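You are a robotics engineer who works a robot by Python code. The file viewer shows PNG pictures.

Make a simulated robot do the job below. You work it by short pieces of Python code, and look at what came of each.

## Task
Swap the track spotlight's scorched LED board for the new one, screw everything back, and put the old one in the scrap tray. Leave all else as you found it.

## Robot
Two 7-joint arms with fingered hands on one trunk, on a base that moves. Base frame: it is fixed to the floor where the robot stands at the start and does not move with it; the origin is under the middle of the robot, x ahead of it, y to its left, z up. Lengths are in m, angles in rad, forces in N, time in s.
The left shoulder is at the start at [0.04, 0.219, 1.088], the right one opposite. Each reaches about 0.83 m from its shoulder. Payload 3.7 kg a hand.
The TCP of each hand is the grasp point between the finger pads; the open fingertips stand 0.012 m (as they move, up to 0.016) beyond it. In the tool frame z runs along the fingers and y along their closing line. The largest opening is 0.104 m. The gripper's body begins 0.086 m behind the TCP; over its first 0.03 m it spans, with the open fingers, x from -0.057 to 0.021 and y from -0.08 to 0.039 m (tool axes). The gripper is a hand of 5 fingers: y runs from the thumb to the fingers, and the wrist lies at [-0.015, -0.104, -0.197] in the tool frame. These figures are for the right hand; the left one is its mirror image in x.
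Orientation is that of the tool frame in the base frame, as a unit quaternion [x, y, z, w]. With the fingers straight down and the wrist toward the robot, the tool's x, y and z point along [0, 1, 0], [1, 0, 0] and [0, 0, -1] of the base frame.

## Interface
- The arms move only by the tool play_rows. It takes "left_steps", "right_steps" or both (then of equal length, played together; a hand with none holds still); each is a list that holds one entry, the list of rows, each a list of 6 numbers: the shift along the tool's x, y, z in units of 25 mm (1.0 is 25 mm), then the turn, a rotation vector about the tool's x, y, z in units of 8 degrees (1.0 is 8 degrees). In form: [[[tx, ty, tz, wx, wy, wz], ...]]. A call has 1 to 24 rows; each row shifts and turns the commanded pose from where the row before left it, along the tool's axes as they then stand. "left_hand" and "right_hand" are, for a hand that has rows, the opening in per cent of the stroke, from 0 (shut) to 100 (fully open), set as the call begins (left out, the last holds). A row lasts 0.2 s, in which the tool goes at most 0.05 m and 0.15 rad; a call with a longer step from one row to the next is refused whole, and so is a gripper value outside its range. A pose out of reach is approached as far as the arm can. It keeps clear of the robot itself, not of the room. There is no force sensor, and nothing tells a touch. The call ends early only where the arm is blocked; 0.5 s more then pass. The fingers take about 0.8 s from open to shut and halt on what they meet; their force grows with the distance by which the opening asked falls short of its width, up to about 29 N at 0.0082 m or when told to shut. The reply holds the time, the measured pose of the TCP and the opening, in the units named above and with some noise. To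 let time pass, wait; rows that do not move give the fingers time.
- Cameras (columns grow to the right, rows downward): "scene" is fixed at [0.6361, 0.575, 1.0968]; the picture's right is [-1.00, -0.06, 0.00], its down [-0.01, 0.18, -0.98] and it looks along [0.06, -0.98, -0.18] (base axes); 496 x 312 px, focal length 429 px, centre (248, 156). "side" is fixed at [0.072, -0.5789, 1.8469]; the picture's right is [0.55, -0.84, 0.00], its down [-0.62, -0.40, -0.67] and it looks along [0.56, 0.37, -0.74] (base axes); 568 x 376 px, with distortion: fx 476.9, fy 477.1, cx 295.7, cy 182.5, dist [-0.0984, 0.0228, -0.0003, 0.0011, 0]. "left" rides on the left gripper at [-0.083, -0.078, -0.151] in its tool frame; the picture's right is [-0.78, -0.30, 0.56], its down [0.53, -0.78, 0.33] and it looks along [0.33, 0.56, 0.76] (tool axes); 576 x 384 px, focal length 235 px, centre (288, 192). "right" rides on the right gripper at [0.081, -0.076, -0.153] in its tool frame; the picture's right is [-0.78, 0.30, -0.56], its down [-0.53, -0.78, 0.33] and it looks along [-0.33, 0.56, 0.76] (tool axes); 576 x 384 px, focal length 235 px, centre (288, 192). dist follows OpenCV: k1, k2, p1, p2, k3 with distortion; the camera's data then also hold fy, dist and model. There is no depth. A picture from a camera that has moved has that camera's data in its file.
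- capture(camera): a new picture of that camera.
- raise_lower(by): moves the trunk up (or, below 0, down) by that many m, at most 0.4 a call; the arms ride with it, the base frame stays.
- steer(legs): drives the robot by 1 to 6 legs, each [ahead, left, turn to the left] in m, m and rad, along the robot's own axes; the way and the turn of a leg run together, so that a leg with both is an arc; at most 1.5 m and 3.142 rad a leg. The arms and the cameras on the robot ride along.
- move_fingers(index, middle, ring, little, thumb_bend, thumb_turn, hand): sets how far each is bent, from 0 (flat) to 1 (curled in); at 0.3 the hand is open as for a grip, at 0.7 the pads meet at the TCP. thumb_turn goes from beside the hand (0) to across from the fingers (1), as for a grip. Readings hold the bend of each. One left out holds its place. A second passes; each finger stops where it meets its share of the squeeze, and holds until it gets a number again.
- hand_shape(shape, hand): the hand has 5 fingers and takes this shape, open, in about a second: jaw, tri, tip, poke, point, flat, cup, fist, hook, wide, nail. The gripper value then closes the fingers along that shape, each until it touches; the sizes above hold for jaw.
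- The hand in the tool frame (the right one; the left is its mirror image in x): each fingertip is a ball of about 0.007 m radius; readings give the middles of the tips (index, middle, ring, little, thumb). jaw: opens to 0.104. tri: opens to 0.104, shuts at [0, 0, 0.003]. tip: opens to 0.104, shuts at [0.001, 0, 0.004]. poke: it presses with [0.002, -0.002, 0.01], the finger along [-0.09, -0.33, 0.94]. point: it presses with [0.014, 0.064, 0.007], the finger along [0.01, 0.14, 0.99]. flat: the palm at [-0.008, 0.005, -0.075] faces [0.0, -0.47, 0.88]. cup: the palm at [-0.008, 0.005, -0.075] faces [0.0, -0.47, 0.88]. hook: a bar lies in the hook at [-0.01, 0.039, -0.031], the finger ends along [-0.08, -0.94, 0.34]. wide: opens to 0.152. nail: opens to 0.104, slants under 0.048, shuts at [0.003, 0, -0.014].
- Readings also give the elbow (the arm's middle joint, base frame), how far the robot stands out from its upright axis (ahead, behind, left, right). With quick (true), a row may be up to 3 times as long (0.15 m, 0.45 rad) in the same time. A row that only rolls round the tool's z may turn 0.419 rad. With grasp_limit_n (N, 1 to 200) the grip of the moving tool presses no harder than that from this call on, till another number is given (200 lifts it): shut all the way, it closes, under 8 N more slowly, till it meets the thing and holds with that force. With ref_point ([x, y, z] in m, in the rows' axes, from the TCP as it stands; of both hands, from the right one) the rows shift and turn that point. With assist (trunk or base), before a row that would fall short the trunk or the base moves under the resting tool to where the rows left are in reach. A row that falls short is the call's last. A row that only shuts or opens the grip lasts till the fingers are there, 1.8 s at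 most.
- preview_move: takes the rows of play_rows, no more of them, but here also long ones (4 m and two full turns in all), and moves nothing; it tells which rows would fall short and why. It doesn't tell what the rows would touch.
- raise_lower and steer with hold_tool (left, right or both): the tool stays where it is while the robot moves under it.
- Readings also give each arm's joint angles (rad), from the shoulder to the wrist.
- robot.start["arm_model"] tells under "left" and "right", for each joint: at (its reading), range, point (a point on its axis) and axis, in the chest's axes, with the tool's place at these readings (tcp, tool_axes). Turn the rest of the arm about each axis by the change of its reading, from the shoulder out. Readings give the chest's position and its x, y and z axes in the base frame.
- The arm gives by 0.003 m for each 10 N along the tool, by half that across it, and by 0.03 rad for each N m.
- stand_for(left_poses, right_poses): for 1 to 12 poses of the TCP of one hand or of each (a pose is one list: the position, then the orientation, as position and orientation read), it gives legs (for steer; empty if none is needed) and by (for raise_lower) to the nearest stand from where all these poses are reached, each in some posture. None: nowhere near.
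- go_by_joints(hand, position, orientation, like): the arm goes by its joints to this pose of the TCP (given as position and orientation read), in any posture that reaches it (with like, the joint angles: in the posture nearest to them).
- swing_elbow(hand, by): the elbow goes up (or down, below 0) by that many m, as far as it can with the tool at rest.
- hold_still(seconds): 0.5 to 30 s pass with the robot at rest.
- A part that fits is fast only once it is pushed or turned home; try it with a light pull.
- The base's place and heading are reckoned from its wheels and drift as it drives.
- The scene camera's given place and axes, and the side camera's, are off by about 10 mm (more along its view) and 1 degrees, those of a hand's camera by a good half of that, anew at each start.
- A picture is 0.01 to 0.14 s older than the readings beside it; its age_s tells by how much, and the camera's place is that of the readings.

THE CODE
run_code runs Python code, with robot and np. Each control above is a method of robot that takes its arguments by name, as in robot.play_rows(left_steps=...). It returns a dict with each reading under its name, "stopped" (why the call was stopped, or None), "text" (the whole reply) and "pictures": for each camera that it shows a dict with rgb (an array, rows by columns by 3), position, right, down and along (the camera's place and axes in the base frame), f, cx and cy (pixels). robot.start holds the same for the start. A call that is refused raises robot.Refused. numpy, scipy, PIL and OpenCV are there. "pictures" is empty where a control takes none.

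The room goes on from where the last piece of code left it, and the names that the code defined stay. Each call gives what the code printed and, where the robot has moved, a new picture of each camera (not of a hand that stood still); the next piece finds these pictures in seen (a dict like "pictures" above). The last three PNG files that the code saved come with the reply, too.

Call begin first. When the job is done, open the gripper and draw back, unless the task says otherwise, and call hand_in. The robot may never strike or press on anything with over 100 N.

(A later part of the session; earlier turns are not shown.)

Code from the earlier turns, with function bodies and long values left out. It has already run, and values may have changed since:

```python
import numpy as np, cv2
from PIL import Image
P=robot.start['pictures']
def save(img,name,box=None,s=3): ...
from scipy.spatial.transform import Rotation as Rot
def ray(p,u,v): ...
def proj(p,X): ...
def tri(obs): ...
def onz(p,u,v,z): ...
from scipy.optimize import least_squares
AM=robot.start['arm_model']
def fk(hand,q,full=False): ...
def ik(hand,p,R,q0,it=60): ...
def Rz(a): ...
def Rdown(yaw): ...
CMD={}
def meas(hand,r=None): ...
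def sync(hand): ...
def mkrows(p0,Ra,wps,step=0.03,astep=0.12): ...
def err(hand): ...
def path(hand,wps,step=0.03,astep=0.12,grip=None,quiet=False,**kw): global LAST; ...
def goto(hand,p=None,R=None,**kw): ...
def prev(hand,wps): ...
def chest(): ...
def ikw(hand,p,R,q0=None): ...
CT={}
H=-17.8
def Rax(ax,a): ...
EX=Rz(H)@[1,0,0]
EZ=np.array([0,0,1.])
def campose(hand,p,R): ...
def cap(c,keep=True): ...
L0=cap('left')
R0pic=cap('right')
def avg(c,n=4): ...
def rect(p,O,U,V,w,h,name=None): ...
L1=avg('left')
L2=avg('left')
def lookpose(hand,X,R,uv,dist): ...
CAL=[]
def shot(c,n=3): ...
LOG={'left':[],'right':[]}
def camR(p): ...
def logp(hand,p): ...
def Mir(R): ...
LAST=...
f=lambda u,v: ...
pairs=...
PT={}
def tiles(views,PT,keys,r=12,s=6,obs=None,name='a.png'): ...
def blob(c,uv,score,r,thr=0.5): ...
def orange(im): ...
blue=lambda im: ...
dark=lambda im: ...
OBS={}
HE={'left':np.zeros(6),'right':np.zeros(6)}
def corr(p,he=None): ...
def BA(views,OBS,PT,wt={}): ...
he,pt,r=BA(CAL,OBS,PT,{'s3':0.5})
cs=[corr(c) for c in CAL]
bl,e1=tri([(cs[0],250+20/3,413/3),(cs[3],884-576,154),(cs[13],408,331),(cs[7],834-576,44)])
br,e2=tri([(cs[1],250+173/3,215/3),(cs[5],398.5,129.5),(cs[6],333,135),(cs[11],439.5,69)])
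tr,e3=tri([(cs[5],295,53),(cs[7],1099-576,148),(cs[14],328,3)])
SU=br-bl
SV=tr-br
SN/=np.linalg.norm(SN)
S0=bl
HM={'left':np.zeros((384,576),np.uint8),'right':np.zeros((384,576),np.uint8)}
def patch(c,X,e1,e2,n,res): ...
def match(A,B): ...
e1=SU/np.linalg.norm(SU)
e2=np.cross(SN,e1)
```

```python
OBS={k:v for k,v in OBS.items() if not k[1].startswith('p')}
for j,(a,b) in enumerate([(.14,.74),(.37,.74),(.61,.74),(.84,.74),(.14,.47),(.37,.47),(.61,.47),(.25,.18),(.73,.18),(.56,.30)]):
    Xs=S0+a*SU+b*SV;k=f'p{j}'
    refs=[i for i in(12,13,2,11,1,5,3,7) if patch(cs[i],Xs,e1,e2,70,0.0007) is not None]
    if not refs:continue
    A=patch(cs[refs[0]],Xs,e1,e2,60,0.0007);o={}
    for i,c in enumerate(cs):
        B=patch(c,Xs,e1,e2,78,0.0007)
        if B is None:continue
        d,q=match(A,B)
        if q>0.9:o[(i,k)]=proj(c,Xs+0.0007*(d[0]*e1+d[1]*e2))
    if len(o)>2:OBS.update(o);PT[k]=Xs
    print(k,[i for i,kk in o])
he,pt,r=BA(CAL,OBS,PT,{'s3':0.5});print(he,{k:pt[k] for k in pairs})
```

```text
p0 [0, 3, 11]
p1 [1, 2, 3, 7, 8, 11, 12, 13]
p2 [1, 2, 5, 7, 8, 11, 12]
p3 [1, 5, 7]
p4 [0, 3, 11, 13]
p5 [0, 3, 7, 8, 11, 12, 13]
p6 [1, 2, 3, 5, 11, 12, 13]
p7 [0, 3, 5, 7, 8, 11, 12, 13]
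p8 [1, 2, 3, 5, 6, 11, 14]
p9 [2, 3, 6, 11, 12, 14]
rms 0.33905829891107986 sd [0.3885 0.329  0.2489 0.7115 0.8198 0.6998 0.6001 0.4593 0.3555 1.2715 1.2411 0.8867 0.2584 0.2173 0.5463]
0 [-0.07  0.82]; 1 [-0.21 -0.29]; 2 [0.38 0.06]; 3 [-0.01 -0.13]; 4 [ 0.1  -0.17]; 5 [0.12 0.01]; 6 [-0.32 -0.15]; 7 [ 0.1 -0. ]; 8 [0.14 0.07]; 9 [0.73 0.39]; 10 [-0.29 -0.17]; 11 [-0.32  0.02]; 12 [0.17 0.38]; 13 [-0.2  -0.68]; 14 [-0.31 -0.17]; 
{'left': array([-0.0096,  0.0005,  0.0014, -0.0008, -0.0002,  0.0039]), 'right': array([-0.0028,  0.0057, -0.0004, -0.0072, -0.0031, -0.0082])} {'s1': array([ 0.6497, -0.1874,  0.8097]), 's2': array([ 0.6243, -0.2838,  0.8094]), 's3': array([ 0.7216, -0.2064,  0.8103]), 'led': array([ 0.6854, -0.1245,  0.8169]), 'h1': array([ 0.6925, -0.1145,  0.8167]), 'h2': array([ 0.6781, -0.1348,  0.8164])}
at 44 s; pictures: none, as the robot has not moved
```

```python
HE.update(he);PT.update(pt)
def shiftfit(c,obs):
    def res(x):
        q=dict(c);q['position']=c['position']+x
        return np.r_[np.ravel([(proj(q,PT[k])-uv)/0.25 for k,uv in obs.items()]),x/0.0006]
    x=least_squares(res,np.zeros(3),x_scale=.001,loss='soft_l1').x;q=dict(c);q['position']=c['position']+x;q['shift']=x;return q
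cs=[shiftfit(corr(c),{k:uv for (j,k),uv in OBS.items() if j==i}) for i,c in enumerate(CAL)]
def circ(x,y,z,r,n=90,a0=0,a1=360):
    a=np.radians(np.linspace(a0,a1,n,endpoint=False));return np.c_[x+r*np.cos(a),y+r*np.sin(a),np.full(n,z)]
def samp(im,uv):
    m=(np.array(uv)-0.5).astype(np.float32);return cv2.remap(im,m[...,0],m[...,1],cv2.INTER_LINEAR)
def edgepts(c,C,r,w,a0=0,a1=360,n=60,minc=8):
    im=c['rgb'].astype(np.float32);out=[]
    P0=proj(c,circ(*C,r,n,a0,a1));P1=proj(c,circ(*C,r,n,a0+1,a1+1))
    for p,p1 in zip(P0,P1):
        t=(p1-p)/np.linalg.norm(p1-p);nn=np.array([t[1],-t[0]]);s=np.arange(-w-.5,w+.51,.25)
        v=samp(im,(p+s[:,None]*nn)[None])[0];g=np.linalg.norm(v[4:]-v[:-4],axis=1);k=g.argmax()
        if g[k]<minc or k in(0,len(g)-1):continue
        ww=np.clip(g-0.6*g[k],0,None)*(abs(np.arange(len(g))-k)<6);out.append((p+nn*(ww@s[2:-2])/ww.sum()))
    return np.array(out)
def circres(c,pts,C,r):
    d=np.array([ray(c,*p)[1] for p in pts]);o=c['position'];Q=o+d*((C[2]-o[2])/d[:,2])[:,None]
    return (np.linalg.norm(Q[:,:2]-C[:2],axis=1)-r)*1000*np.sqrt(abs(d[:,2]))
def fitcirc(views,C,r,ws=(4,2,1.5),arc=None,fix=None):
    x=np.r_[C,r]
    for w in ws:
        E=[]
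        for c in views:
            az=np.degrees(np.arctan2(*(c['position'][:2]-x[:2])[::-1]))
            E.append(edgepts(c,x[:3],x[3],w,*((0,360) if arc is None else(az+arc[0],az+arc[1]))))
        x0=x.copy()
        s=least_squares(lambda x:np.r_[np.concatenate([circres(c,e,x[:3],x[3]) for c,e in zip(views,E) if len(e)]),[(x[j]-x0[j])*1e6 for j in(fix or [])]],x,x_scale=.001,loss='cauchy',f_scale=0.4);x=s.x
    print('circle',x,'mad mm',np.round(np.median(abs(s.fun)),2));return x
def overlay(c,items,center,half=70,s=6,name=None):
    u,v=proj(c,center);x0,y0=u-half,v-half
    M=np.array([[1/s,0,x0-0.5+0.5/s],[0,1/s,y0-0.5+0.5/s]])
    t=cv2.warpAffine(c['rgb'],M,(int(2*half*s),)*2,flags=cv2.INTER_CUBIC|cv2.WARP_INVERSE_MAP)
    cols=[(255,0,0),(0,255,0),(0,120,255),(255,0,255),(0,255,255),(255,255,0)]
    for j,it in enumerate(items):
        for p in np.atleast_2d(proj(c,it)): cv2.circle(t,(int((p[0]-x0)*s),int((p[1]-y0)*s)),1,cols[j%6],-1)
    if name:Image.fromarray(t).save(name)
    return t
T,e=tri([(cs[0],250+532/3,362/3),(cs[1],250+514/3,315/3),(cs[2],427,154),(cs[6],223,145),(cs[7],767-576,146)]);print(T,e)
V=[cs[i] for i in(0,1,2,3,4,5,6,7,8,9,10)]
ro=fitcirc(V,T,0.030);ri=fitcirc(V,T,0.0235)
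save(np.vstack([np.hstack([overlay(cs[i],[circ(*ro),circ(*ri)],ro[:3]-[0,0,.03],60,5) for i in ii]) for ii in((0,1,2),(3,5,7))]),'a.png',s=1)
```

```text
[ 0.6739 -0.2447  0.9169] [array([-1.4,  0.9]), array([ 0.5, -1.1]), array([-2. ,  1.2]), array([1. , 2.4]), array([ 0.3, -0.6])]
circle [ 0.676  -0.2458  0.9158  0.0286] mad mm 0.15
circle [ 0.676  -0.2459  0.9156  0.0228] mad mm 0.17
at 44 s; pictures: a.png
```

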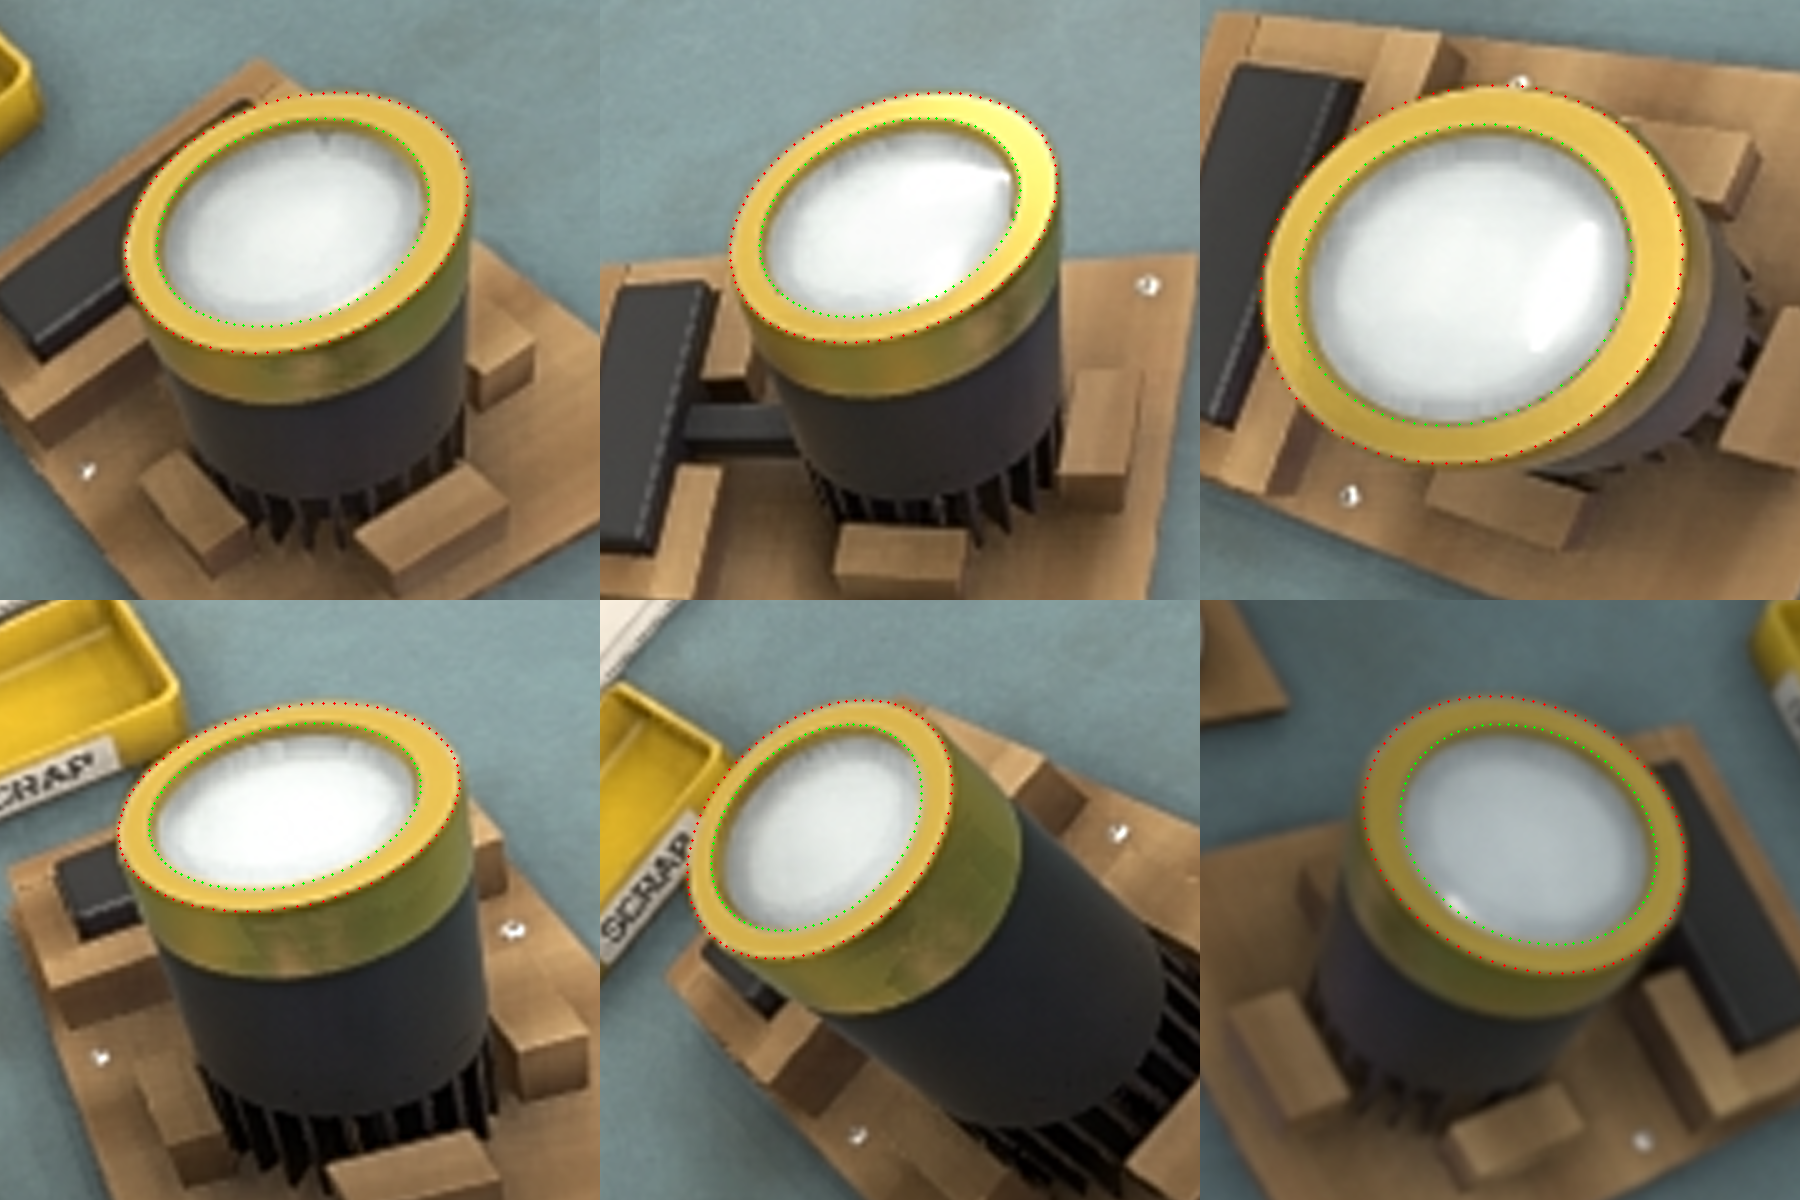

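```python
AX=ro[:2].copy()
def unwrap(c,xy,r,z0,z1,res=0.00015,span=60,gain=1):
    az=np.arctan2(*(c['position'][:2]-xy)[::-1]);a=az+np.radians(np.linspace(-span,span,int(np.radians(2*span)*r/res)));z=np.arange(z1,z0,-res)
    aa,zz=np.meshgrid(a,z);Xs=np.c_[xy[0]+r*np.cos(aa.ravel()),xy[1]+r*np.sin(aa.ravel()),zz.ravel()]
    m=(proj(c,Xs)-.5).astype(np.float32).reshape(*aa.shape,2)
    t=cv2.remap(c['rgb'],m[...,0],m[...,1],cv2.INTER_CUBIC);t=np.clip(t*float(gain),0,255).astype(np.uint8)
    for zt in np.arange(np.ceil(z0*200)/200,z1,0.005):
        y=int((z1-zt)/res);cv2.line(t,(0,y),(12,y),(255,0,0),1);cv2.putText(t,f'{zt*1000:.0f}',(14,y+4),0,0.4,(255,255,0),1)
    return t
save(np.hstack([unwrap(cs[i],AX,0.028,0.80,0.92,gain=2.5) for i in(0,1,3,5)]),'a.png',s=1)
bd=fitcirc([cs[i] for i in range(11)],PT['led'],0.0175,ws=(3,2,1.5))
# plate corners and seam
print('stand',tri([(cs[0],*f(315,772)),(cs[1],*f(618,843))]),tri([(cs[0],*f(256,672)),(cs[1],*f(447,794))]),tri([(cs[0],*f(425,707)),(cs[1],*f(642,689))]))
print('jig',tri([(cs[0],*f(501,661)),(cs[1],*f(658,598))]),tri([(cs[0],*f(794,493)),(cs[1],*f(699,336))]))
save(np.hstack([overlay(cs[i],[circ(*bd)],bd[:3],36,8) for i in (1,3,5)]),'b.png',s=1)
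save(P['scene'],'c.png',(180,150,290,260),10)
```

```text
circle [ 0.6854 -0.1246  0.8161  0.0193] mad mm 0.13
stand (array([ 0.6678, -0.0848,  0.8052]), [array([-0. ,  0.2]), array([-0.2, -0.3])]) (array([ 0.7243, -0.0988,  0.8064]), [array([ 0. , -0.4]), array([0.3, 0.4])]) (array([ 0.653 , -0.1412,  0.8071]), [array([-0. ,  0.1]), array([-0.1, -0.1])])
jig (array([ 0.6434, -0.1763,  0.8097]), [array([-0. ,  0.4]), array([-0.3, -0.3])]) (array([ 0.6131, -0.2907,  0.8077]), [array([-0. ,  0.2]), array([-0.1, -0.1])])
at 44 s; pictures: a.png, b.png, c.png
```

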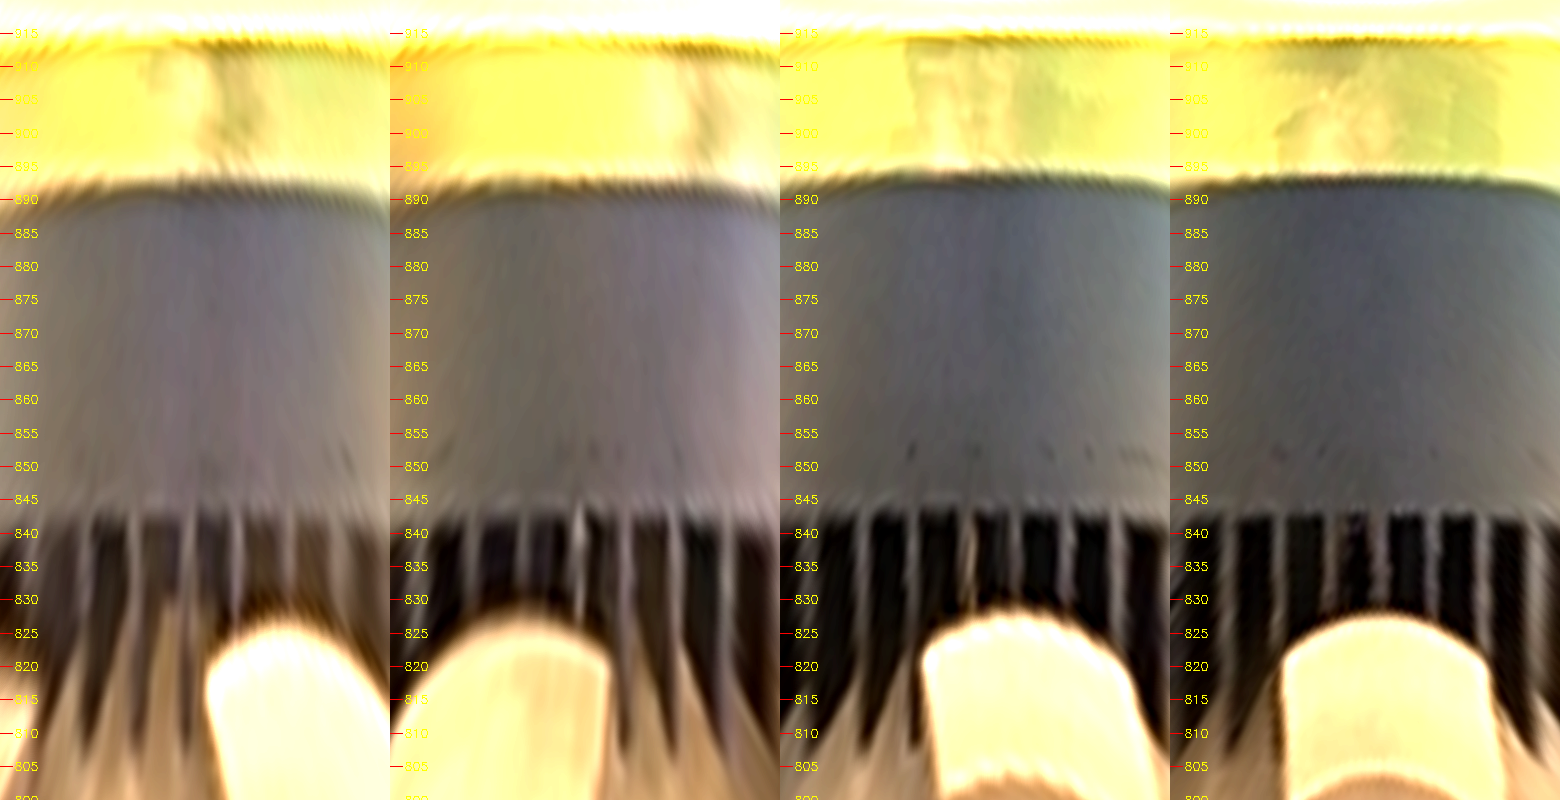

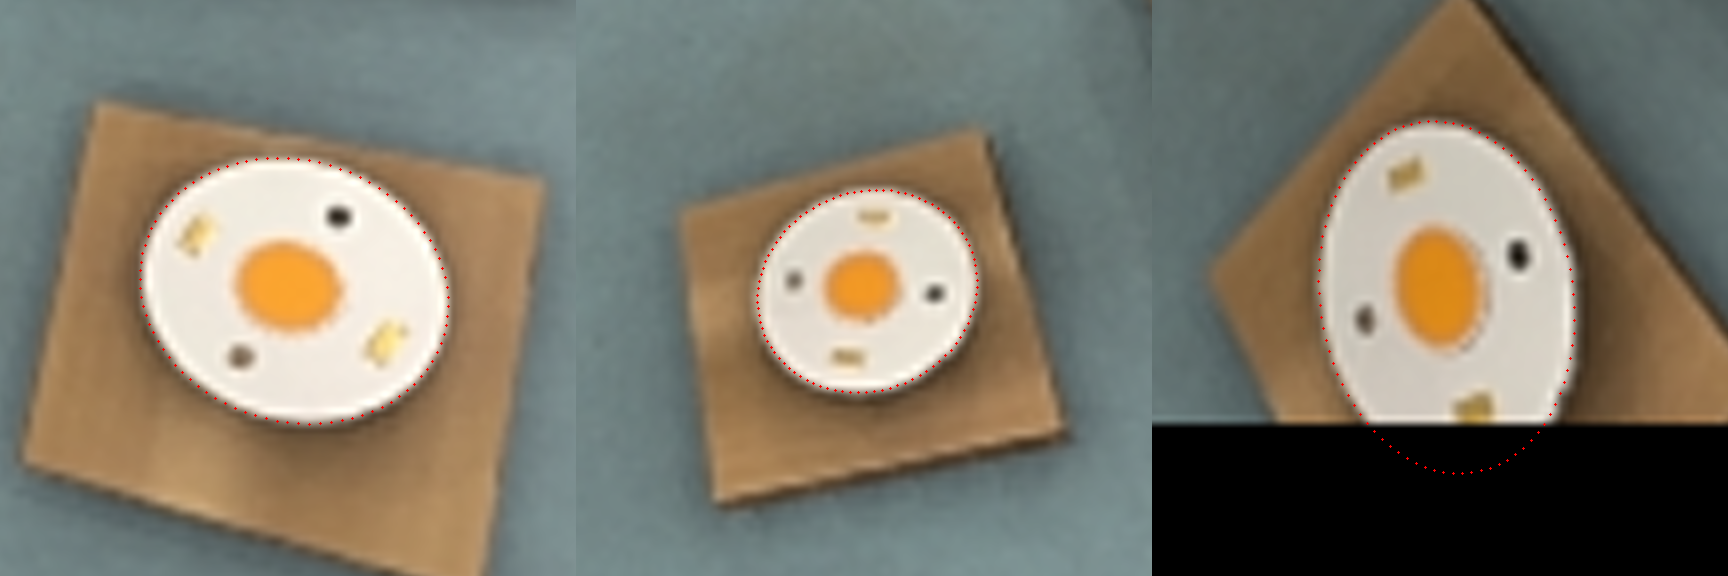

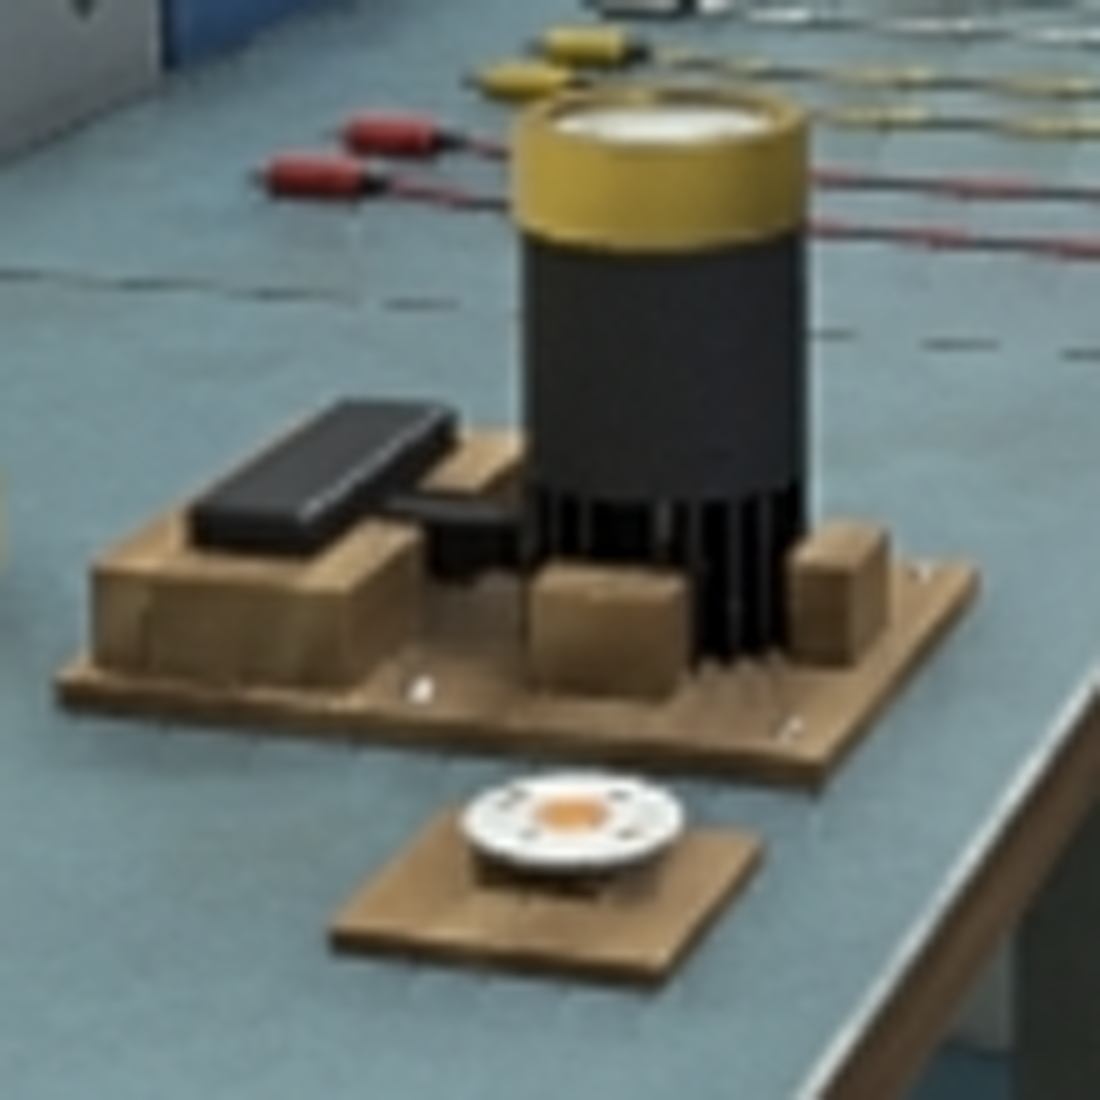

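```python
for h in('left','right'):
    ts=[R.T@(pc-p) for (p,R),(pc,Rc),_ in LOG[h]]+[CT[h][0]];Rs=[R.T@Rc for (p,R),(pc,Rc),_ in LOG[h]]+[CT[h][1]]
    CT[h]=(np.mean(ts,0),Rot.from_matrix(Rs).mean().as_matrix());print(CT[h][0])
def path(hand,wps,step=0.03,astep=0.12,grip=None,quiet=False,tol=0.008,**kw):
    global LAST
    rows,poses=mkrows(*CMD[hand],wps,step,astep)
    for i in range(0,len(rows),24):
        a={hand+'_steps':[rows[i:i+24]]}
        if grip is not None and i==0:a[hand+'_hand']=float(grip)
        LAST=robot.play_rows(**a,**kw)
        CMD[hand]=poses[min(i+24,len(rows))-1];e=err(hand)
        extra=[l for l in LAST['text'].split('\n') if l.split(':')[0] not in LAST]
        if extra:print('MSG',extra)
        if LAST['stopped'] or np.linalg.norm(e[0])>tol*1000 or np.linalg.norm(e[1])>4:
            print('SHORT/STOPPED',LAST['stopped'],e);sync(hand);return False
    if not quiet: print(hand,'at',np.round(meas(hand)[0],4),'err mm',np.round(e[0],1),'deg',np.round(e[1],2),'gap',LAST[hand+'_finger_gap'])
    return True
sync('left')
def balls(hand,q):
    c,C=chest();T,Rt,pts,_=fk(hand,q,True);sg=1 if hand=='right' else -1
    B=[]
    for a,b,r_ in((pts[1],pts[3],.06),(pts[3],pts[5],.052)):
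        for s in np.linspace(0,1,6):B.append(np.r_[c+C@(a+(b-a)*s),r_])
    for x,y,z,r_ in[(-.015,-.07,-.15,.05),(-.015,-.03,-.10,.045),(-.017,.01,-.06,.042),(-.017,.035,-.02,.035),(0,-.045,-.035,.022),(0,-.04,0,.015),(.082,-.08,-.165,.03),(.04,-.09,-.18,.025)]:
        B.append(np.r_[c+C@(T+Rt@[sg*x,y,z]),r_])
    return np.array(B)
def clear(A,B): return (np.linalg.norm(A[:,None,:3]-B[None,:,:3],axis=2)-A[:,None,3]-B[None,:,3]).min()
TZ=0.803;EDGE=np.array([0.66,0.03,0])
def roomclear(A):
    u=(A[:,:3]-EDGE)@EX;dz=A[:,2]-(TZ+0.015)
    d=np.where(u>0,dz,np.hypot(u,np.maximum(dz,0)))-A[:,3]
    O=np.array([[.858,.027,z,.025] for z in(.83,.87,.91,.96)]+[[*AX,z,.033] for z in(.83,.86,.89)])
    return min(d.min(),clear(A,O),((A[:,:3]-S0)@SN-A[:,3]).min())
G=np.r_[AX,0.875];q=LAST['right_joint angles'];RQ={}
q,ok=ikw('right',G,Rdown(H),q);q00=q
for s in(1,-1):
    q=q00
    for a in range(0,s*150,s*10):
        q,ok=ikw('right',G,Rdown(H+a),q)
        if not ok:break
        RQ[a]=q
for a in sorted(RQ):print(a,np.round(RQ[a],2))
```

```text
[-0.0822 -0.077  -0.1513]
[ 0.0821 -0.076  -0.1543]
-140 [ 1.4  -0.14 -1.82  0.52 -1.47  1.96 -0.03]
-130 [ 1.4  -0.1  -1.79  0.65 -1.58  1.96 -0.11]
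-120 [ 1.4  -0.06 -1.76  0.78 -1.69  1.96 -0.2 ]
-110 [ 1.39 -0.02 -1.73  0.9  -1.79  1.96 -0.29]
-100 [ 1.38  0.02 -1.71  1.02 -1.9   1.95 -0.39]
-90 [ 1.35  0.06 -1.67  1.14 -2.02  1.96 -0.5 ]
-80 [ 1.37  0.1  -1.7   1.25 -2.07  1.91 -0.59]
-70 [ 1.39  0.15 -1.74  1.36 -2.12  1.85 -0.69]
-60 [ 1.41  0.19 -1.77  1.45 -2.16  1.78 -0.79]
-50 [ 1.43  0.24 -1.81  1.54 -2.21  1.7  -0.89]
-40 [ 1.45  0.29 -1.84  1.62 -2.26  1.61 -1.  ]
-30 [ 1.47  0.34 -1.87  1.69 -2.31  1.51 -1.11]
-20 [ 1.49  0.39 -1.89  1.74 -2.36  1.4  -1.23]
-10 [ 1.51  0.44 -1.92  1.78 -2.39  1.28 -1.36]
0 [ 1.53  0.49 -1.95  1.8  -2.41  1.14 -1.51]
10 [ 1.55  0.53 -1.97  1.81 -2.4   1.   -1.66]
20 [ 1.57  0.56 -2.    1.8  -2.36  0.85 -1.84]
30 [ 1.6   0.58 -2.04  1.77 -2.27  0.69 -2.05]
40 [ 1.65  0.58 -2.12  1.73 -2.11  0.53 -2.31]
50 [ 1.73  0.54 -2.24  1.67 -1.8   0.36 -2.69]
at 44 s; pictures: none, as the robot has not moved
```

```python
RB=np.vstack([balls('right',RQ[a]) for a in(-60,-40,-20,0,20,40)]);RB=np.vstack([RB,RB+[0,0,.08,0]])
def viewsearch(Xt,azs,els,dist,RB,uvs=((400,150),(450,200),(420,270),(370,90),(480,120)),rolls=range(0,360,20),q0=None,minc=0.02):
    out=[];c0=corr({**campose('left',np.zeros(3),np.eye(3)),'cam':'left'})
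    for az in azs:
      for el in els:
        dv=-(Rz(H+az)@[np.cos(np.radians(el)),0,np.sin(np.radians(el))])
        for uv in uvs:
            o,d=ray(c0,*uv);Ra=Rot.align_vectors([dv],[d])[0].as_matrix()
            for ro_ in rolls:
                R=Rax(dv,ro_)@Ra;p=Xt-dv*dist-R@o
                hb=np.array([np.r_[p+R@[-x,y,z],r_] for x,y,z,r_ in[(-.015,-.104,-.197,.052),(-.015,-.03,-.10,.045),(-.017,.035,-.02,.035),(0,-.04,0,.015),(.082,-.08,-.165,.03)]])
                if min(roomclear(hb),clear(hb,RB))<minc:continue
                q,ok=ikw('left',p,R,q0)
                if not ok:continue
                B=balls('left',q);cl=min(roomclear(B),clear(B,RB))
                rg=np.array(AM['left']['range']);mg=np.minimum(q-rg[:,0],rg[:,1]-q).min()
                if cl>minc:out.append((round(cl,3),round(mg,2),az,el,uv,round(np.degrees(Rot.from_matrix(R@meas('left')[1].T).magnitude())),p,R,q))
    return sorted(out,key=lambda t:-min(t[0],.05)-0.05*min(t[1],.4)+t[5]*1e-4)
import time;t0=time.time()
out=viewsearch(np.r_[AX,0.865],(100,125,150),(20,),0.2,RB)
print(time.time()-t0,len(out))
for o in out[:15]:print(o[:7],np.round(o[8],2),np.round(Rz(-H)@o[7][:,2],2))
```

```text
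0.09561562538146973 8
(np.float64(0.029), np.float64(0.49), 150, 20, (450, 200), 49, array([ 0.7274, -0.1511,  0.8939])) [ 1.2   0.52 -2.08  1.8  -0.76 -1.25  2.24] [ 0.74 -0.31 -0.59]
(np.float64(0.032), np.float64(0.77), 100, 20, (480, 120), 131, array([ 0.556 , -0.1693,  0.8904])) [ 0.92  0.69 -1.45  1.7   2.09 -0.75  1.94] [-0.14 -0.98  0.13]
(np.float64(0.023), np.float64(0.39), 150, 20, (480, 120), 40, array([ 0.7304, -0.1132,  0.8843])) [ 1.32  0.49 -2.18  1.91 -0.46 -1.41  2.01] [ 0.71 -0.05 -0.7 ]
(np.float64(0.043), np.float64(0.05), 125, 20, (480, 120), 147, array([ 0.5355, -0.2286,  0.8946])) [ 0.47  0.52 -1.1   1.96  0.98 -0.66  2.95] [ 0.3  -0.94  0.14]
(np.float64(0.027), np.float64(0.19), 125, 20, (450, 200), 60, array([ 0.7627, -0.181 ,  0.8924])) [ 0.85  0.61 -1.41  1.48 -1.7  -0.34  2.81] [ 0.54 -0.6  -0.6 ]
(np.float64(0.024), np.float64(0.05), 125, 20, (480, 120), 128, array([ 0.5358, -0.2125,  0.8527])) [ 0.67  0.6  -1.4   1.92  0.77 -0.54  2.95] [ 0.16 -0.99  0.02]
(np.float64(0.022), np.float64(0.06), 125, 20, (370, 90), 144, array([ 0.5638, -0.2437,  0.9137])) [ 0.41  0.48 -1.12  1.87  0.63 -0.29  2.94] [ 0.31 -0.87  0.38]
(np.float64(0.022), np.float64(0.05), 150, 20, (480, 120), 159, array([ 0.5401, -0.2885,  0.89  ])) [-0.07 -0.11 -0.7   1.91  0.17 -0.9   2.95] [ 0.66 -0.74  0.13]
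at 44 s; pictures: none, as the robot has not moved
```

```python
out=viewsearch(np.r_[AX,0.865],(90,105,120,135,150,165),(15,25),0.225,RB,uvs=((400,150),(450,200),(420,270),(480,120),(500,260),(500,190)),rolls=range(0,360,15))
print(len(out))
for o in out[:20]:print(o[:7],np.round(o[8],2),np.round(Rz(-H)@o[7][:,2],2))
```

```text
162
(np.float64(0.042), np.float64(0.43), 135, 25, (500, 260), 54, array([ 0.7493, -0.1309,  0.9057])) [ 1.05  0.68 -1.84  1.76 -0.96 -1.01  2.57] [ 0.67 -0.52 -0.52]
(np.float64(0.04), np.float64(0.42), 150, 15, (500, 260), 64, array([ 0.7142, -0.1177,  0.9137])) [ 1.09  0.51 -2.12  1.77 -0.99 -1.58  2.5 ] [ 0.87 -0.36 -0.35]
(np.float64(0.037), np.float64(0.44), 150, 25, (500, 190), 43, array([ 0.7158, -0.1068,  0.8993])) [ 1.25  0.56 -2.12  1.97 -0.56 -1.47  2.22] [ 0.72 -0.2  -0.66]
(np.float64(0.038), np.float64(0.46), 150, 25, (500, 260), 54, array([ 0.7155, -0.1138,  0.9002])) [ 1.12  0.53 -2.06  1.88 -0.7  -1.55  2.51] [ 0.78 -0.33 -0.53]
(np.float64(0.035), np.float64(0.58), 135, 25, (480, 120), 42, array([ 0.753 , -0.1127,  0.8985])) [ 1.3   0.71 -1.99  1.89 -0.52 -0.88  1.87] [ 0.62 -0.19 -0.76]
(np.float64(0.036), np.float64(0.54), 120, 15, (480, 120), 63, array([ 0.7842, -0.138 ,  0.9033])) [ 1.01  0.73 -1.61  1.57 -1.51 -0.44  2.46] [ 0.68 -0.43 -0.6 ]
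(np.float64(0.035), np.float64(0.6), 120, 25, (500, 190), 54, array([ 0.7805, -0.1484,  0.9062])) [ 0.82  0.7  -1.3   1.58 -1.28 -0.23  2.4 ] [ 0.54 -0.53 -0.65]
(np.float64(0.035), np.float64(0.5), 135, 15, (480, 120), 55, array([ 0.7526, -0.1139,  0.9038])) [ 1.25  0.7  -2.06  1.82 -0.91 -0.99  2.05] [ 0.77 -0.24 -0.6 ]
(np.float64(0.042), np.float64(0.64), 105, 25, (480, 120), 133, array([ 0.5508, -0.1609,  0.9083])) [ 0.97  0.76 -1.48  1.87  1.9  -0.68  2.28] [-0.04 -1.    0.05]
(np.float64(0.035), np.float64(0.66), 120, 25, (420, 270), 64, array([ 0.7482, -0.1802,  0.8975])) [ 0.31  0.26 -0.44  1.43 -1.22  0.41  2.19] [ 0.34 -0.82 -0.46]
(np.float64(0.034), np.float64(0.97), 120, 25, (450, 200), 56, array([ 0.7636, -0.1645,  0.8961])) [ 0.63  0.59 -0.98  1.52 -1.04  0.09  2.04] [ 0.43 -0.61 -0.67]
(np.float64(0.042), np.float64(0.64), 105, 15, (500, 190), 142, array([ 0.5574, -0.1579,  0.8824])) [ 0.92  0.75 -1.47  1.82  1.92 -0.68  2.37] [ 0.06 -1.    0.04]
(np.float64(0.043), np.float64(0.34), 105, 25, (500, 190), 134, array([ 0.5585, -0.157 ,  0.8851])) [ 1.03  0.72 -1.51  1.88  1.67 -0.79  2.66] [ 0.03 -0.99 -0.15]
(np.float64(0.032), np.float64(0.55), 135, 15, (500, 190), 57, array([ 0.7493, -0.1211,  0.8995])) [ 1.09  0.69 -1.95  1.72 -1.12 -1.03  2.45] [ 0.74 -0.44 -0.51]
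(np.float64(0.03), np.float64(0.67), 135, 25, (500, 190), 44, array([ 0.7482, -0.1184,  0.8907])) [ 1.14  0.71 -1.9   1.83 -0.74 -0.94  2.29] [ 0.62 -0.39 -0.68]
(np.float64(0.029), np.float64(0.51), 150, 25, (450, 200), 42, array([ 0.7091, -0.1295,  0.8897])) [ 1.19  0.58 -2.05  1.93 -0.62 -1.29  2.27] [ 0.66 -0.33 -0.68]
(np.float64(0.046), np.float64(0.27), 120, 15, (480, 120), 149, array([ 0.5335, -0.1929,  0.9057])) [ 0.81  0.72 -1.52  1.97  1.44 -0.24  2.73] [ 0.25 -0.94  0.24]
(np.float64(0.03), np.float64(0.41), 150, 15, (450, 200), 56, array([ 0.7098, -0.1347,  0.907 ])) [ 1.21  0.55 -2.16  1.86 -0.91 -1.35  2.22] [ 0.8  -0.31 -0.51]
(np.float64(0.03), np.float64(0.76), 105, 25, (500, 260), 66, array([ 0.7963, -0.1854,  0.9111])) [ 0.61  0.36 -0.69  1.16 -0.7   0.52  1.69] [ 0.33 -0.79 -0.52]
(np.float64(0.032), np.float64(0.34), 150, 15, (500, 190), 56, array([ 0.7152, -0.1107,  0.913 ])) [ 1.23  0.52 -2.22  1.88 -0.84 -1.55  2.2 ] [ 0.85 -0.21 -0.48]
at 44 s; pictures: none, as the robot has not moved
```

```python
OBSP=(out[2][6],out[2][7]);print(OBSP[0])
path('right',[(CMD['right'][0]+[0.02,-0.02,0.02],Rdown(H-30)),(np.r_[AX,0.98],Rdown(H))])
LAST=robot.hand_shape(shape='tri',hand='right');print(LAST['right_fingertips'],LAST['right_bend'])
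LAST=robot.hand_shape(shape='fist',hand='left');print(LAST['left_fingertips'])
wps=[(OBSP[0]+[0,0.02,0.09],OBSP[1]),OBSP]
print(prev('left',wps))
path('left',wps[:1])
print(LAST['left_elbow'],LAST['left_joint angles'],roomclear(balls('left',LAST['left_joint angles'])))
```

```text
[ 0.7158 -0.1068  0.8993]
right at [ 0.6759 -0.2431  0.9775] err mm [-0.1  2.7 -2.5] deg [-0.23  0.12  0.14] gap 0.1035
[[0.009, 0.0577, 0.0033], [-0.0092, 0.0591, 0.0041], [-0.0244, -0.008, -0.0518], [-0.0368, -0.0089, -0.057], [-0.0008, -0.0595, 0.0015]] [0.31, 0.3, 0.93, 0.93, 0.3, 0.97]
[[-0.0051, -0.005, -0.0562], [0.0107, -0.0068, -0.0553], [0.0255, -0.0114, -0.0571], [0.0384, -0.0103, -0.0608], [-0.0223, 0.0219, -0.0205]]
left hand would fall short: row 1 (row 1: joint 4 at its end (1 is at the shoulder); short by 0.061 m and 0.314 rad; another posture of the arm reaches the last pose; with assist the robot looks for a place from which the rows are in reach)
left fingertips at the last pose, as now bent (base frame): [[0.677, -0.089, 0.936], [0.683, -0.075, 0.931], [0.685, -0.06, 0.927], [0.69, -0.047, 0.928], [0.71, -0.123, 0.934]]
SHORT/STOPPED None (array([-113.4957,   58.1527,   69.2605]), array([24.7716, 33.2987,  0.6403]))
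[0.6039, 0.2966, 1.2737] [1.885, 0.75, -1.684, 2.515, 1.021, -1.559, 1.712] 0.19883948798110318
at 50 s; pictures: scene, right, left, side
```

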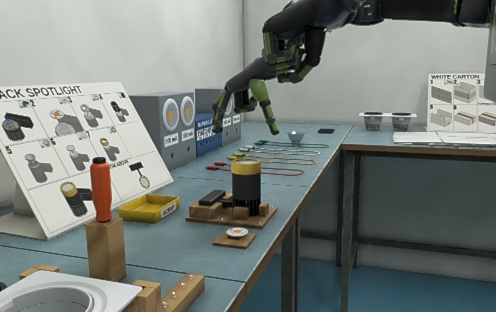

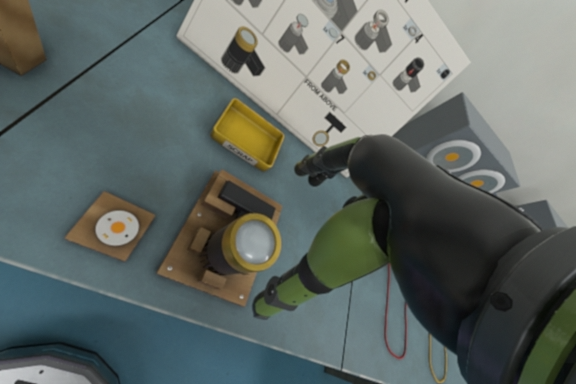

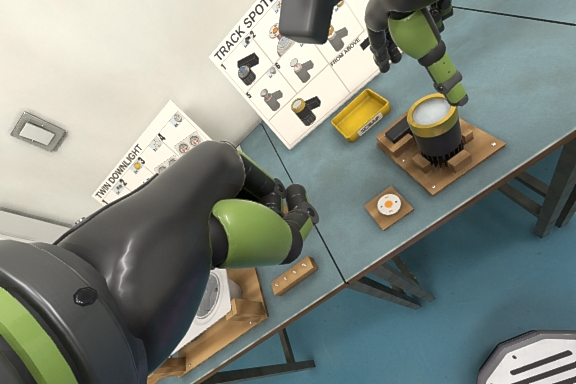

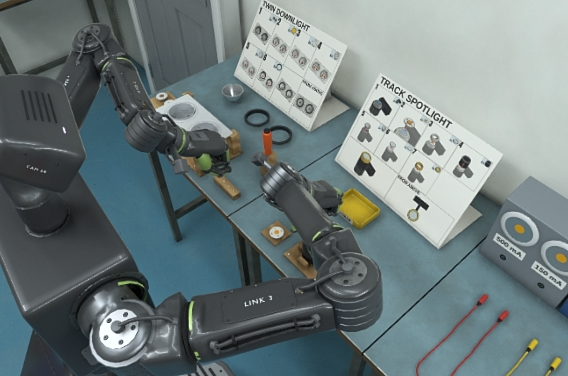

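```python
wps=[(np.array([0.71,-0.04,1.04]),CMD['left'][1]),(OBSP[0]+[0.01,0.02,0.08],OBSP[1]),OBSP]
print(prev('left',wps))
if path('left',wps[:2]):
    B=balls('left',LAST['left_joint angles']);print(LAST['left_elbow'],LAST['left_joint angles'],roomclear(B),clear(B,balls('right',LAST['right_joint angles'])))
```

```text
every row is in reach
left fingertips at the last pose, as now bent (base frame): [[0.676, -0.087, 0.936], [0.683, -0.073, 0.932], [0.683, -0.056, 0.931], [0.686, -0.044, 0.932], [0.709, -0.119, 0.93]]
left at [ 0.7278 -0.0859  0.9798] err mm [2.  0.9 0.5] deg [ 0.02 -0.06  0.07] gap 0.0962
[0.6027, 0.2969, 1.1309] [1.311, 0.744, -1.937, 2.185, -0.456, -1.389, 2.026] 0.0992637576868303 0.08852761833162301
at 53 s; pictures: scene, left, side
```

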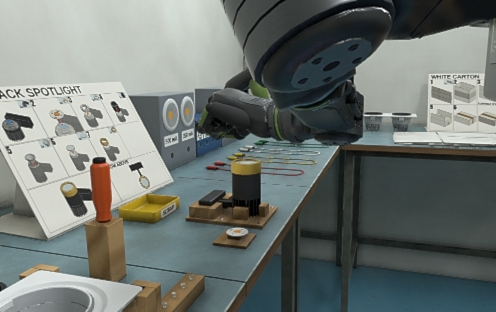

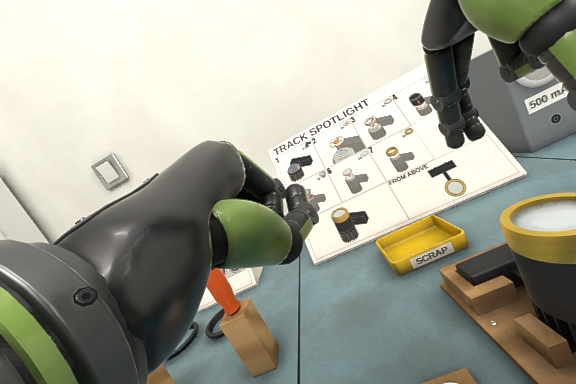

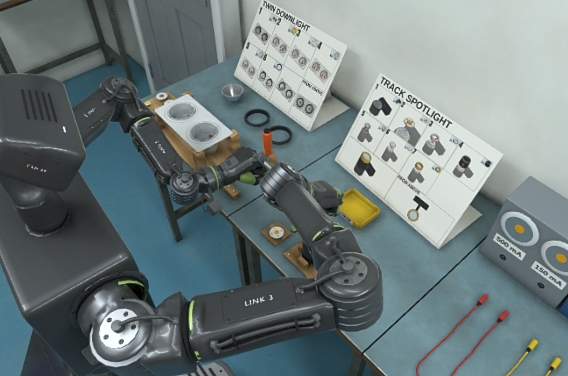

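```python
goto('left',*OBSP)
goto('right',np.r_[AX,0.945],Rdown(H+35),grip=54)
LAST=robot.hold_still(seconds=0.5);print(LAST['right_fingertips'],LAST['right_bend'],LAST['right_finger_gap'],err('right'))
def look(c,n=2):
    p=avg(c,n);p['cam']=c;return corr(p)
def tips(hand):
    p,R=meas(hand);return p+np.array(LAST[hand+'_fingertips'])@R.T
cl=look('left')
overlay(cl,[circ(*ro),circ(*AX,0.852,0.028),tips('right'),[PT[k] for k in('s1','s2','s3')]],np.r_[AX,0.915],150,4,'a.png');
```

```text
left at [ 0.7179 -0.1066  0.8977] err mm [ 2.1  0.2 -1.6] deg [ 0.06 -0.2   0.08] gap 0.0962
right at [ 0.6752 -0.2448  0.9467] err mm [-0.8  1.   1.7] deg [-0.28  0.2  -0.21] gap 0.0543
[[0.0086, 0.0343, 0.0036], [-0.0086, 0.0351, 0.0038], [-0.0245, -0.0069, -0.0554], [-0.0364, -0.008, -0.0621], [-0.0003, -0.0342, 0.0028]] [0.48, 0.49, 0.95, 0.96, 0.5, 1.0] 0.0543 (array([-0.9478,  0.6209,  1.6   ]), array([-0.1165,  0.2282, -0.3668]))
at 56 s; pictures: scene, right, left, side, a.png
```

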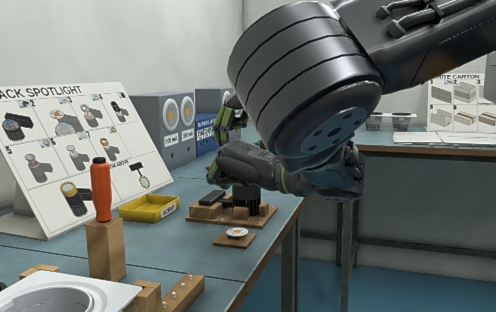

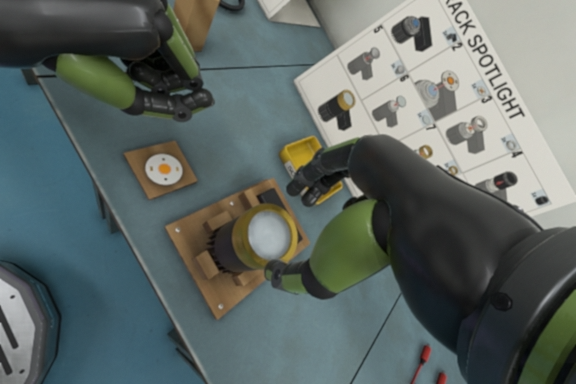

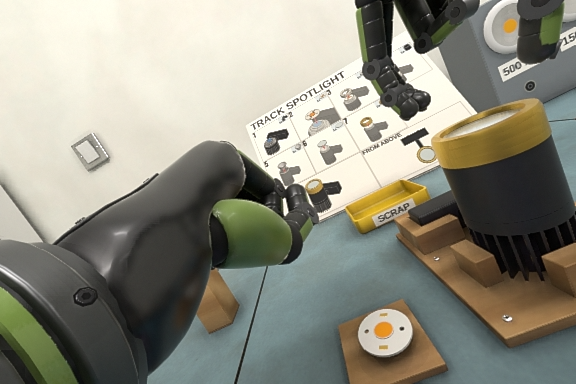

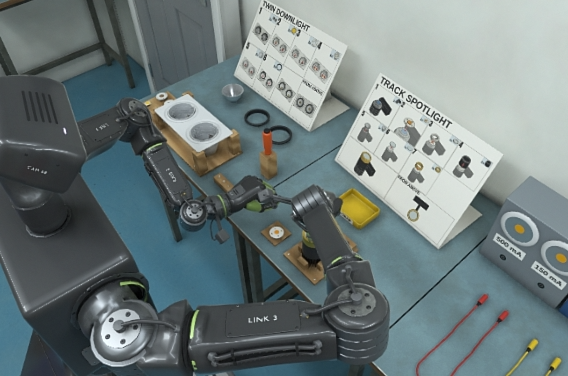

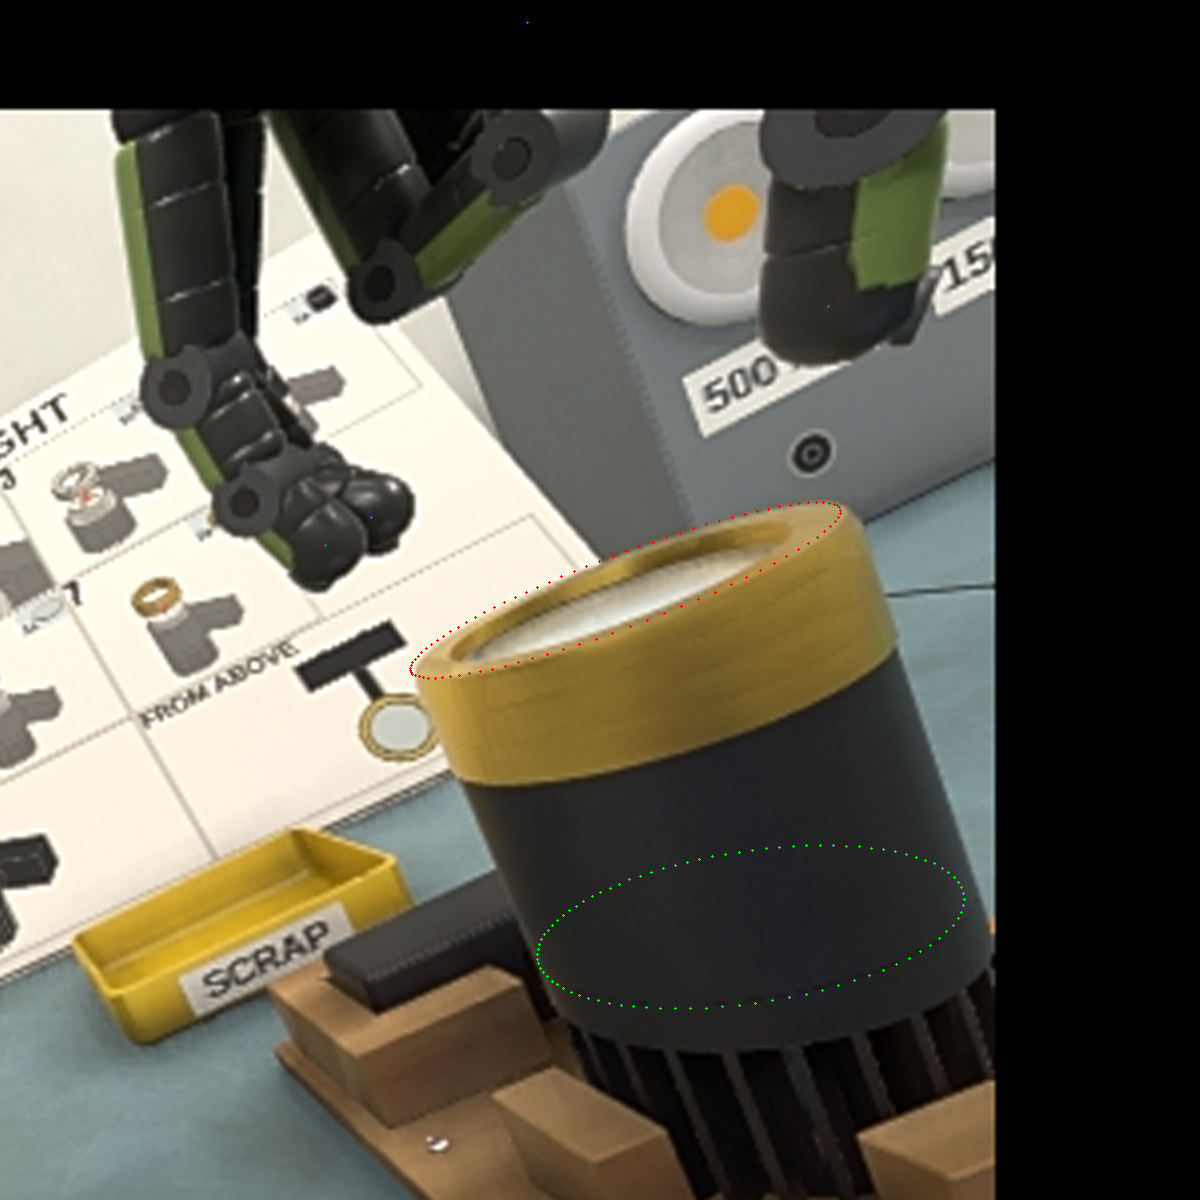

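```python
def ov2uv(c,center,half,s,x,y):
    u,v=proj(c,center);return u-half+x/s,v-half+y/s
def toolpt(c,uv,hand,x):
    p,R=meas(hand);o,d=ray(c,*uv);o=R.T@(o-p);d=R.T@d;return o+d*(x-o[0])/d[0]
for xy,x in(((380,322),-0.02),((378,285),-0.017),((512,158),-0.017),((530,205),-0.022),((245,502),.016),((172,387),.016),((318,590),.009),((820,365),0),((765,250),0),((765,120),0)):
    print(xy,toolpt(cl,ov2uv(cl,np.r_[AX,0.915],150,4,*xy),'right',x))
for xy in((417,680),(462,778),(897,640),(865,530),(470,790),(560,1000),(902,660),(990,940)):
    o,d=ray(cl,*ov2uv(cl,np.r_[AX,0.915],150,4,*xy));n=np.cross(d,EZ);n/=np.linalg.norm(n);t=((AX-o[:2])@d[:2])/(d[:2]@d[:2]);print(xy,round((o[:2]-AX)@n[:2]*1000,2),(o+t*d)[2])
print([proj(cl,PT[k])-blob(cl,proj(cl,PT[k]),orange if k=='led' else blue,14 if k=='led' else 5) for k in('s1','s3','led')])
```

```text
(380, 322) [-0.02    0.0265 -0.0286]
(378, 285) [-0.017   0.0227 -0.0342]
(512, 158) [-0.017  -0.0023 -0.0387]
(530, 205) [-0.022  -0.0002 -0.0314]
(245, 502) [ 0.016   0.0406 -0.011 ]
(172, 387) [ 0.016   0.0447 -0.0369]
(318, 590) [0.009  0.0392 0.011 ]
(820, 365) [ 0.     -0.0319  0.0093]
(765, 250) [ 0.     -0.0306 -0.0074]
(765, 120) [ 0.     -0.0342 -0.0218]
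(417, 680) -28.23 0.913914220482534
(462, 778) -27.73 0.8932056240303057
(897, 640) 29.76 0.8944457205944398
(865, 530) 30.2 0.9118066711603573
(470, 790) -27.31 0.8904506966281283
(560, 1000) -27.12 0.8438506837163636
(902, 660) 29.6 0.8912349996388407
(990, 940) 29.0 0.8428956661581055
[array([1.616, 1.272]), array([-1.1112, -0.8077]), array([-1.1178, -1.1746])]
at 56 s; pictures: none, as the robot has not moved
```

```python
goto('right',np.r_[AX,0.96])
def fing(hand='right',**kw):
    global LAST
    LAST=robot.move_fingers(hand=hand,**kw);print(LAST[hand+'_bend'],LAST[hand+'_finger_gap'],LAST[hand+'_fingertips'],LAST['stopped'])
fing(ring=0.15,little=0.15)
fing(index=0.36,middle=0.36,thumb_bend=0.36)
fing(index=0.48,middle=0.48,thumb_bend=0.48)
fing(index=0.60,middle=0.60,thumb_bend=0.60)
fing(index=0.36,middle=0.36,thumb_bend=0.36)
```

```text
right at [ 0.6751 -0.2453  0.9625] err mm [-0.9  0.5  2.5] deg [-0.18  0.14 -0.37] gap 0.0546
[0.48, 0.49, 0.77, 0.79, 0.5, 1.0] 0.0561 [[0.0086, 0.0343, 0.0036], [-0.0086, 0.0351, 0.0038], [-0.0271, 0.0076, -0.0253], [-0.0393, 0.0032, -0.0349], [0.0006, -0.0356, 0.0026]] None
[0.35, 0.36, 0.41, 0.52, 0.36, 1.0] 0.0888 [[0.0053, 0.0514, 0.0036], [-0.011, 0.0511, 0.0026], [-0.0276, 0.0478, -0.0081], [-0.0423, 0.0359, -0.0216], [-0.0033, -0.0515, 0.0027]] None
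[0.48, 0.48, 0.23, 0.37, 0.47, 0.99] 0.0583 [[0.0063, 0.0364, 0.0041], [-0.0106, 0.0355, 0.0046], [-0.0295, 0.0698, -0.0061], [-0.0449, 0.0535, -0.0204], [-0.0001, -0.0369, 0.003]] None
[0.6, 0.6, 0.15, 0.17, 0.5, 1.0] 0.0267 [[0.0063, 0.0206, 0.0042], [-0.0101, 0.0199, 0.0032], [-0.0298, 0.081, -0.0084], [-0.048, 0.067, -0.0264], [0.0023, -0.0212, 0.0022]] None
[0.36, 0.36, 0.15, 0.16, 0.37, 0.99] 0.0879 [[0.0069, 0.0511, 0.0041], [-0.0115, 0.0514, 0.0039], [-0.0298, 0.081, -0.0084], [-0.0486, 0.0668, -0.0266], [-0.0025, -0.0514, 0.0032]] None
at 63 s; pictures: scene, right, side
```

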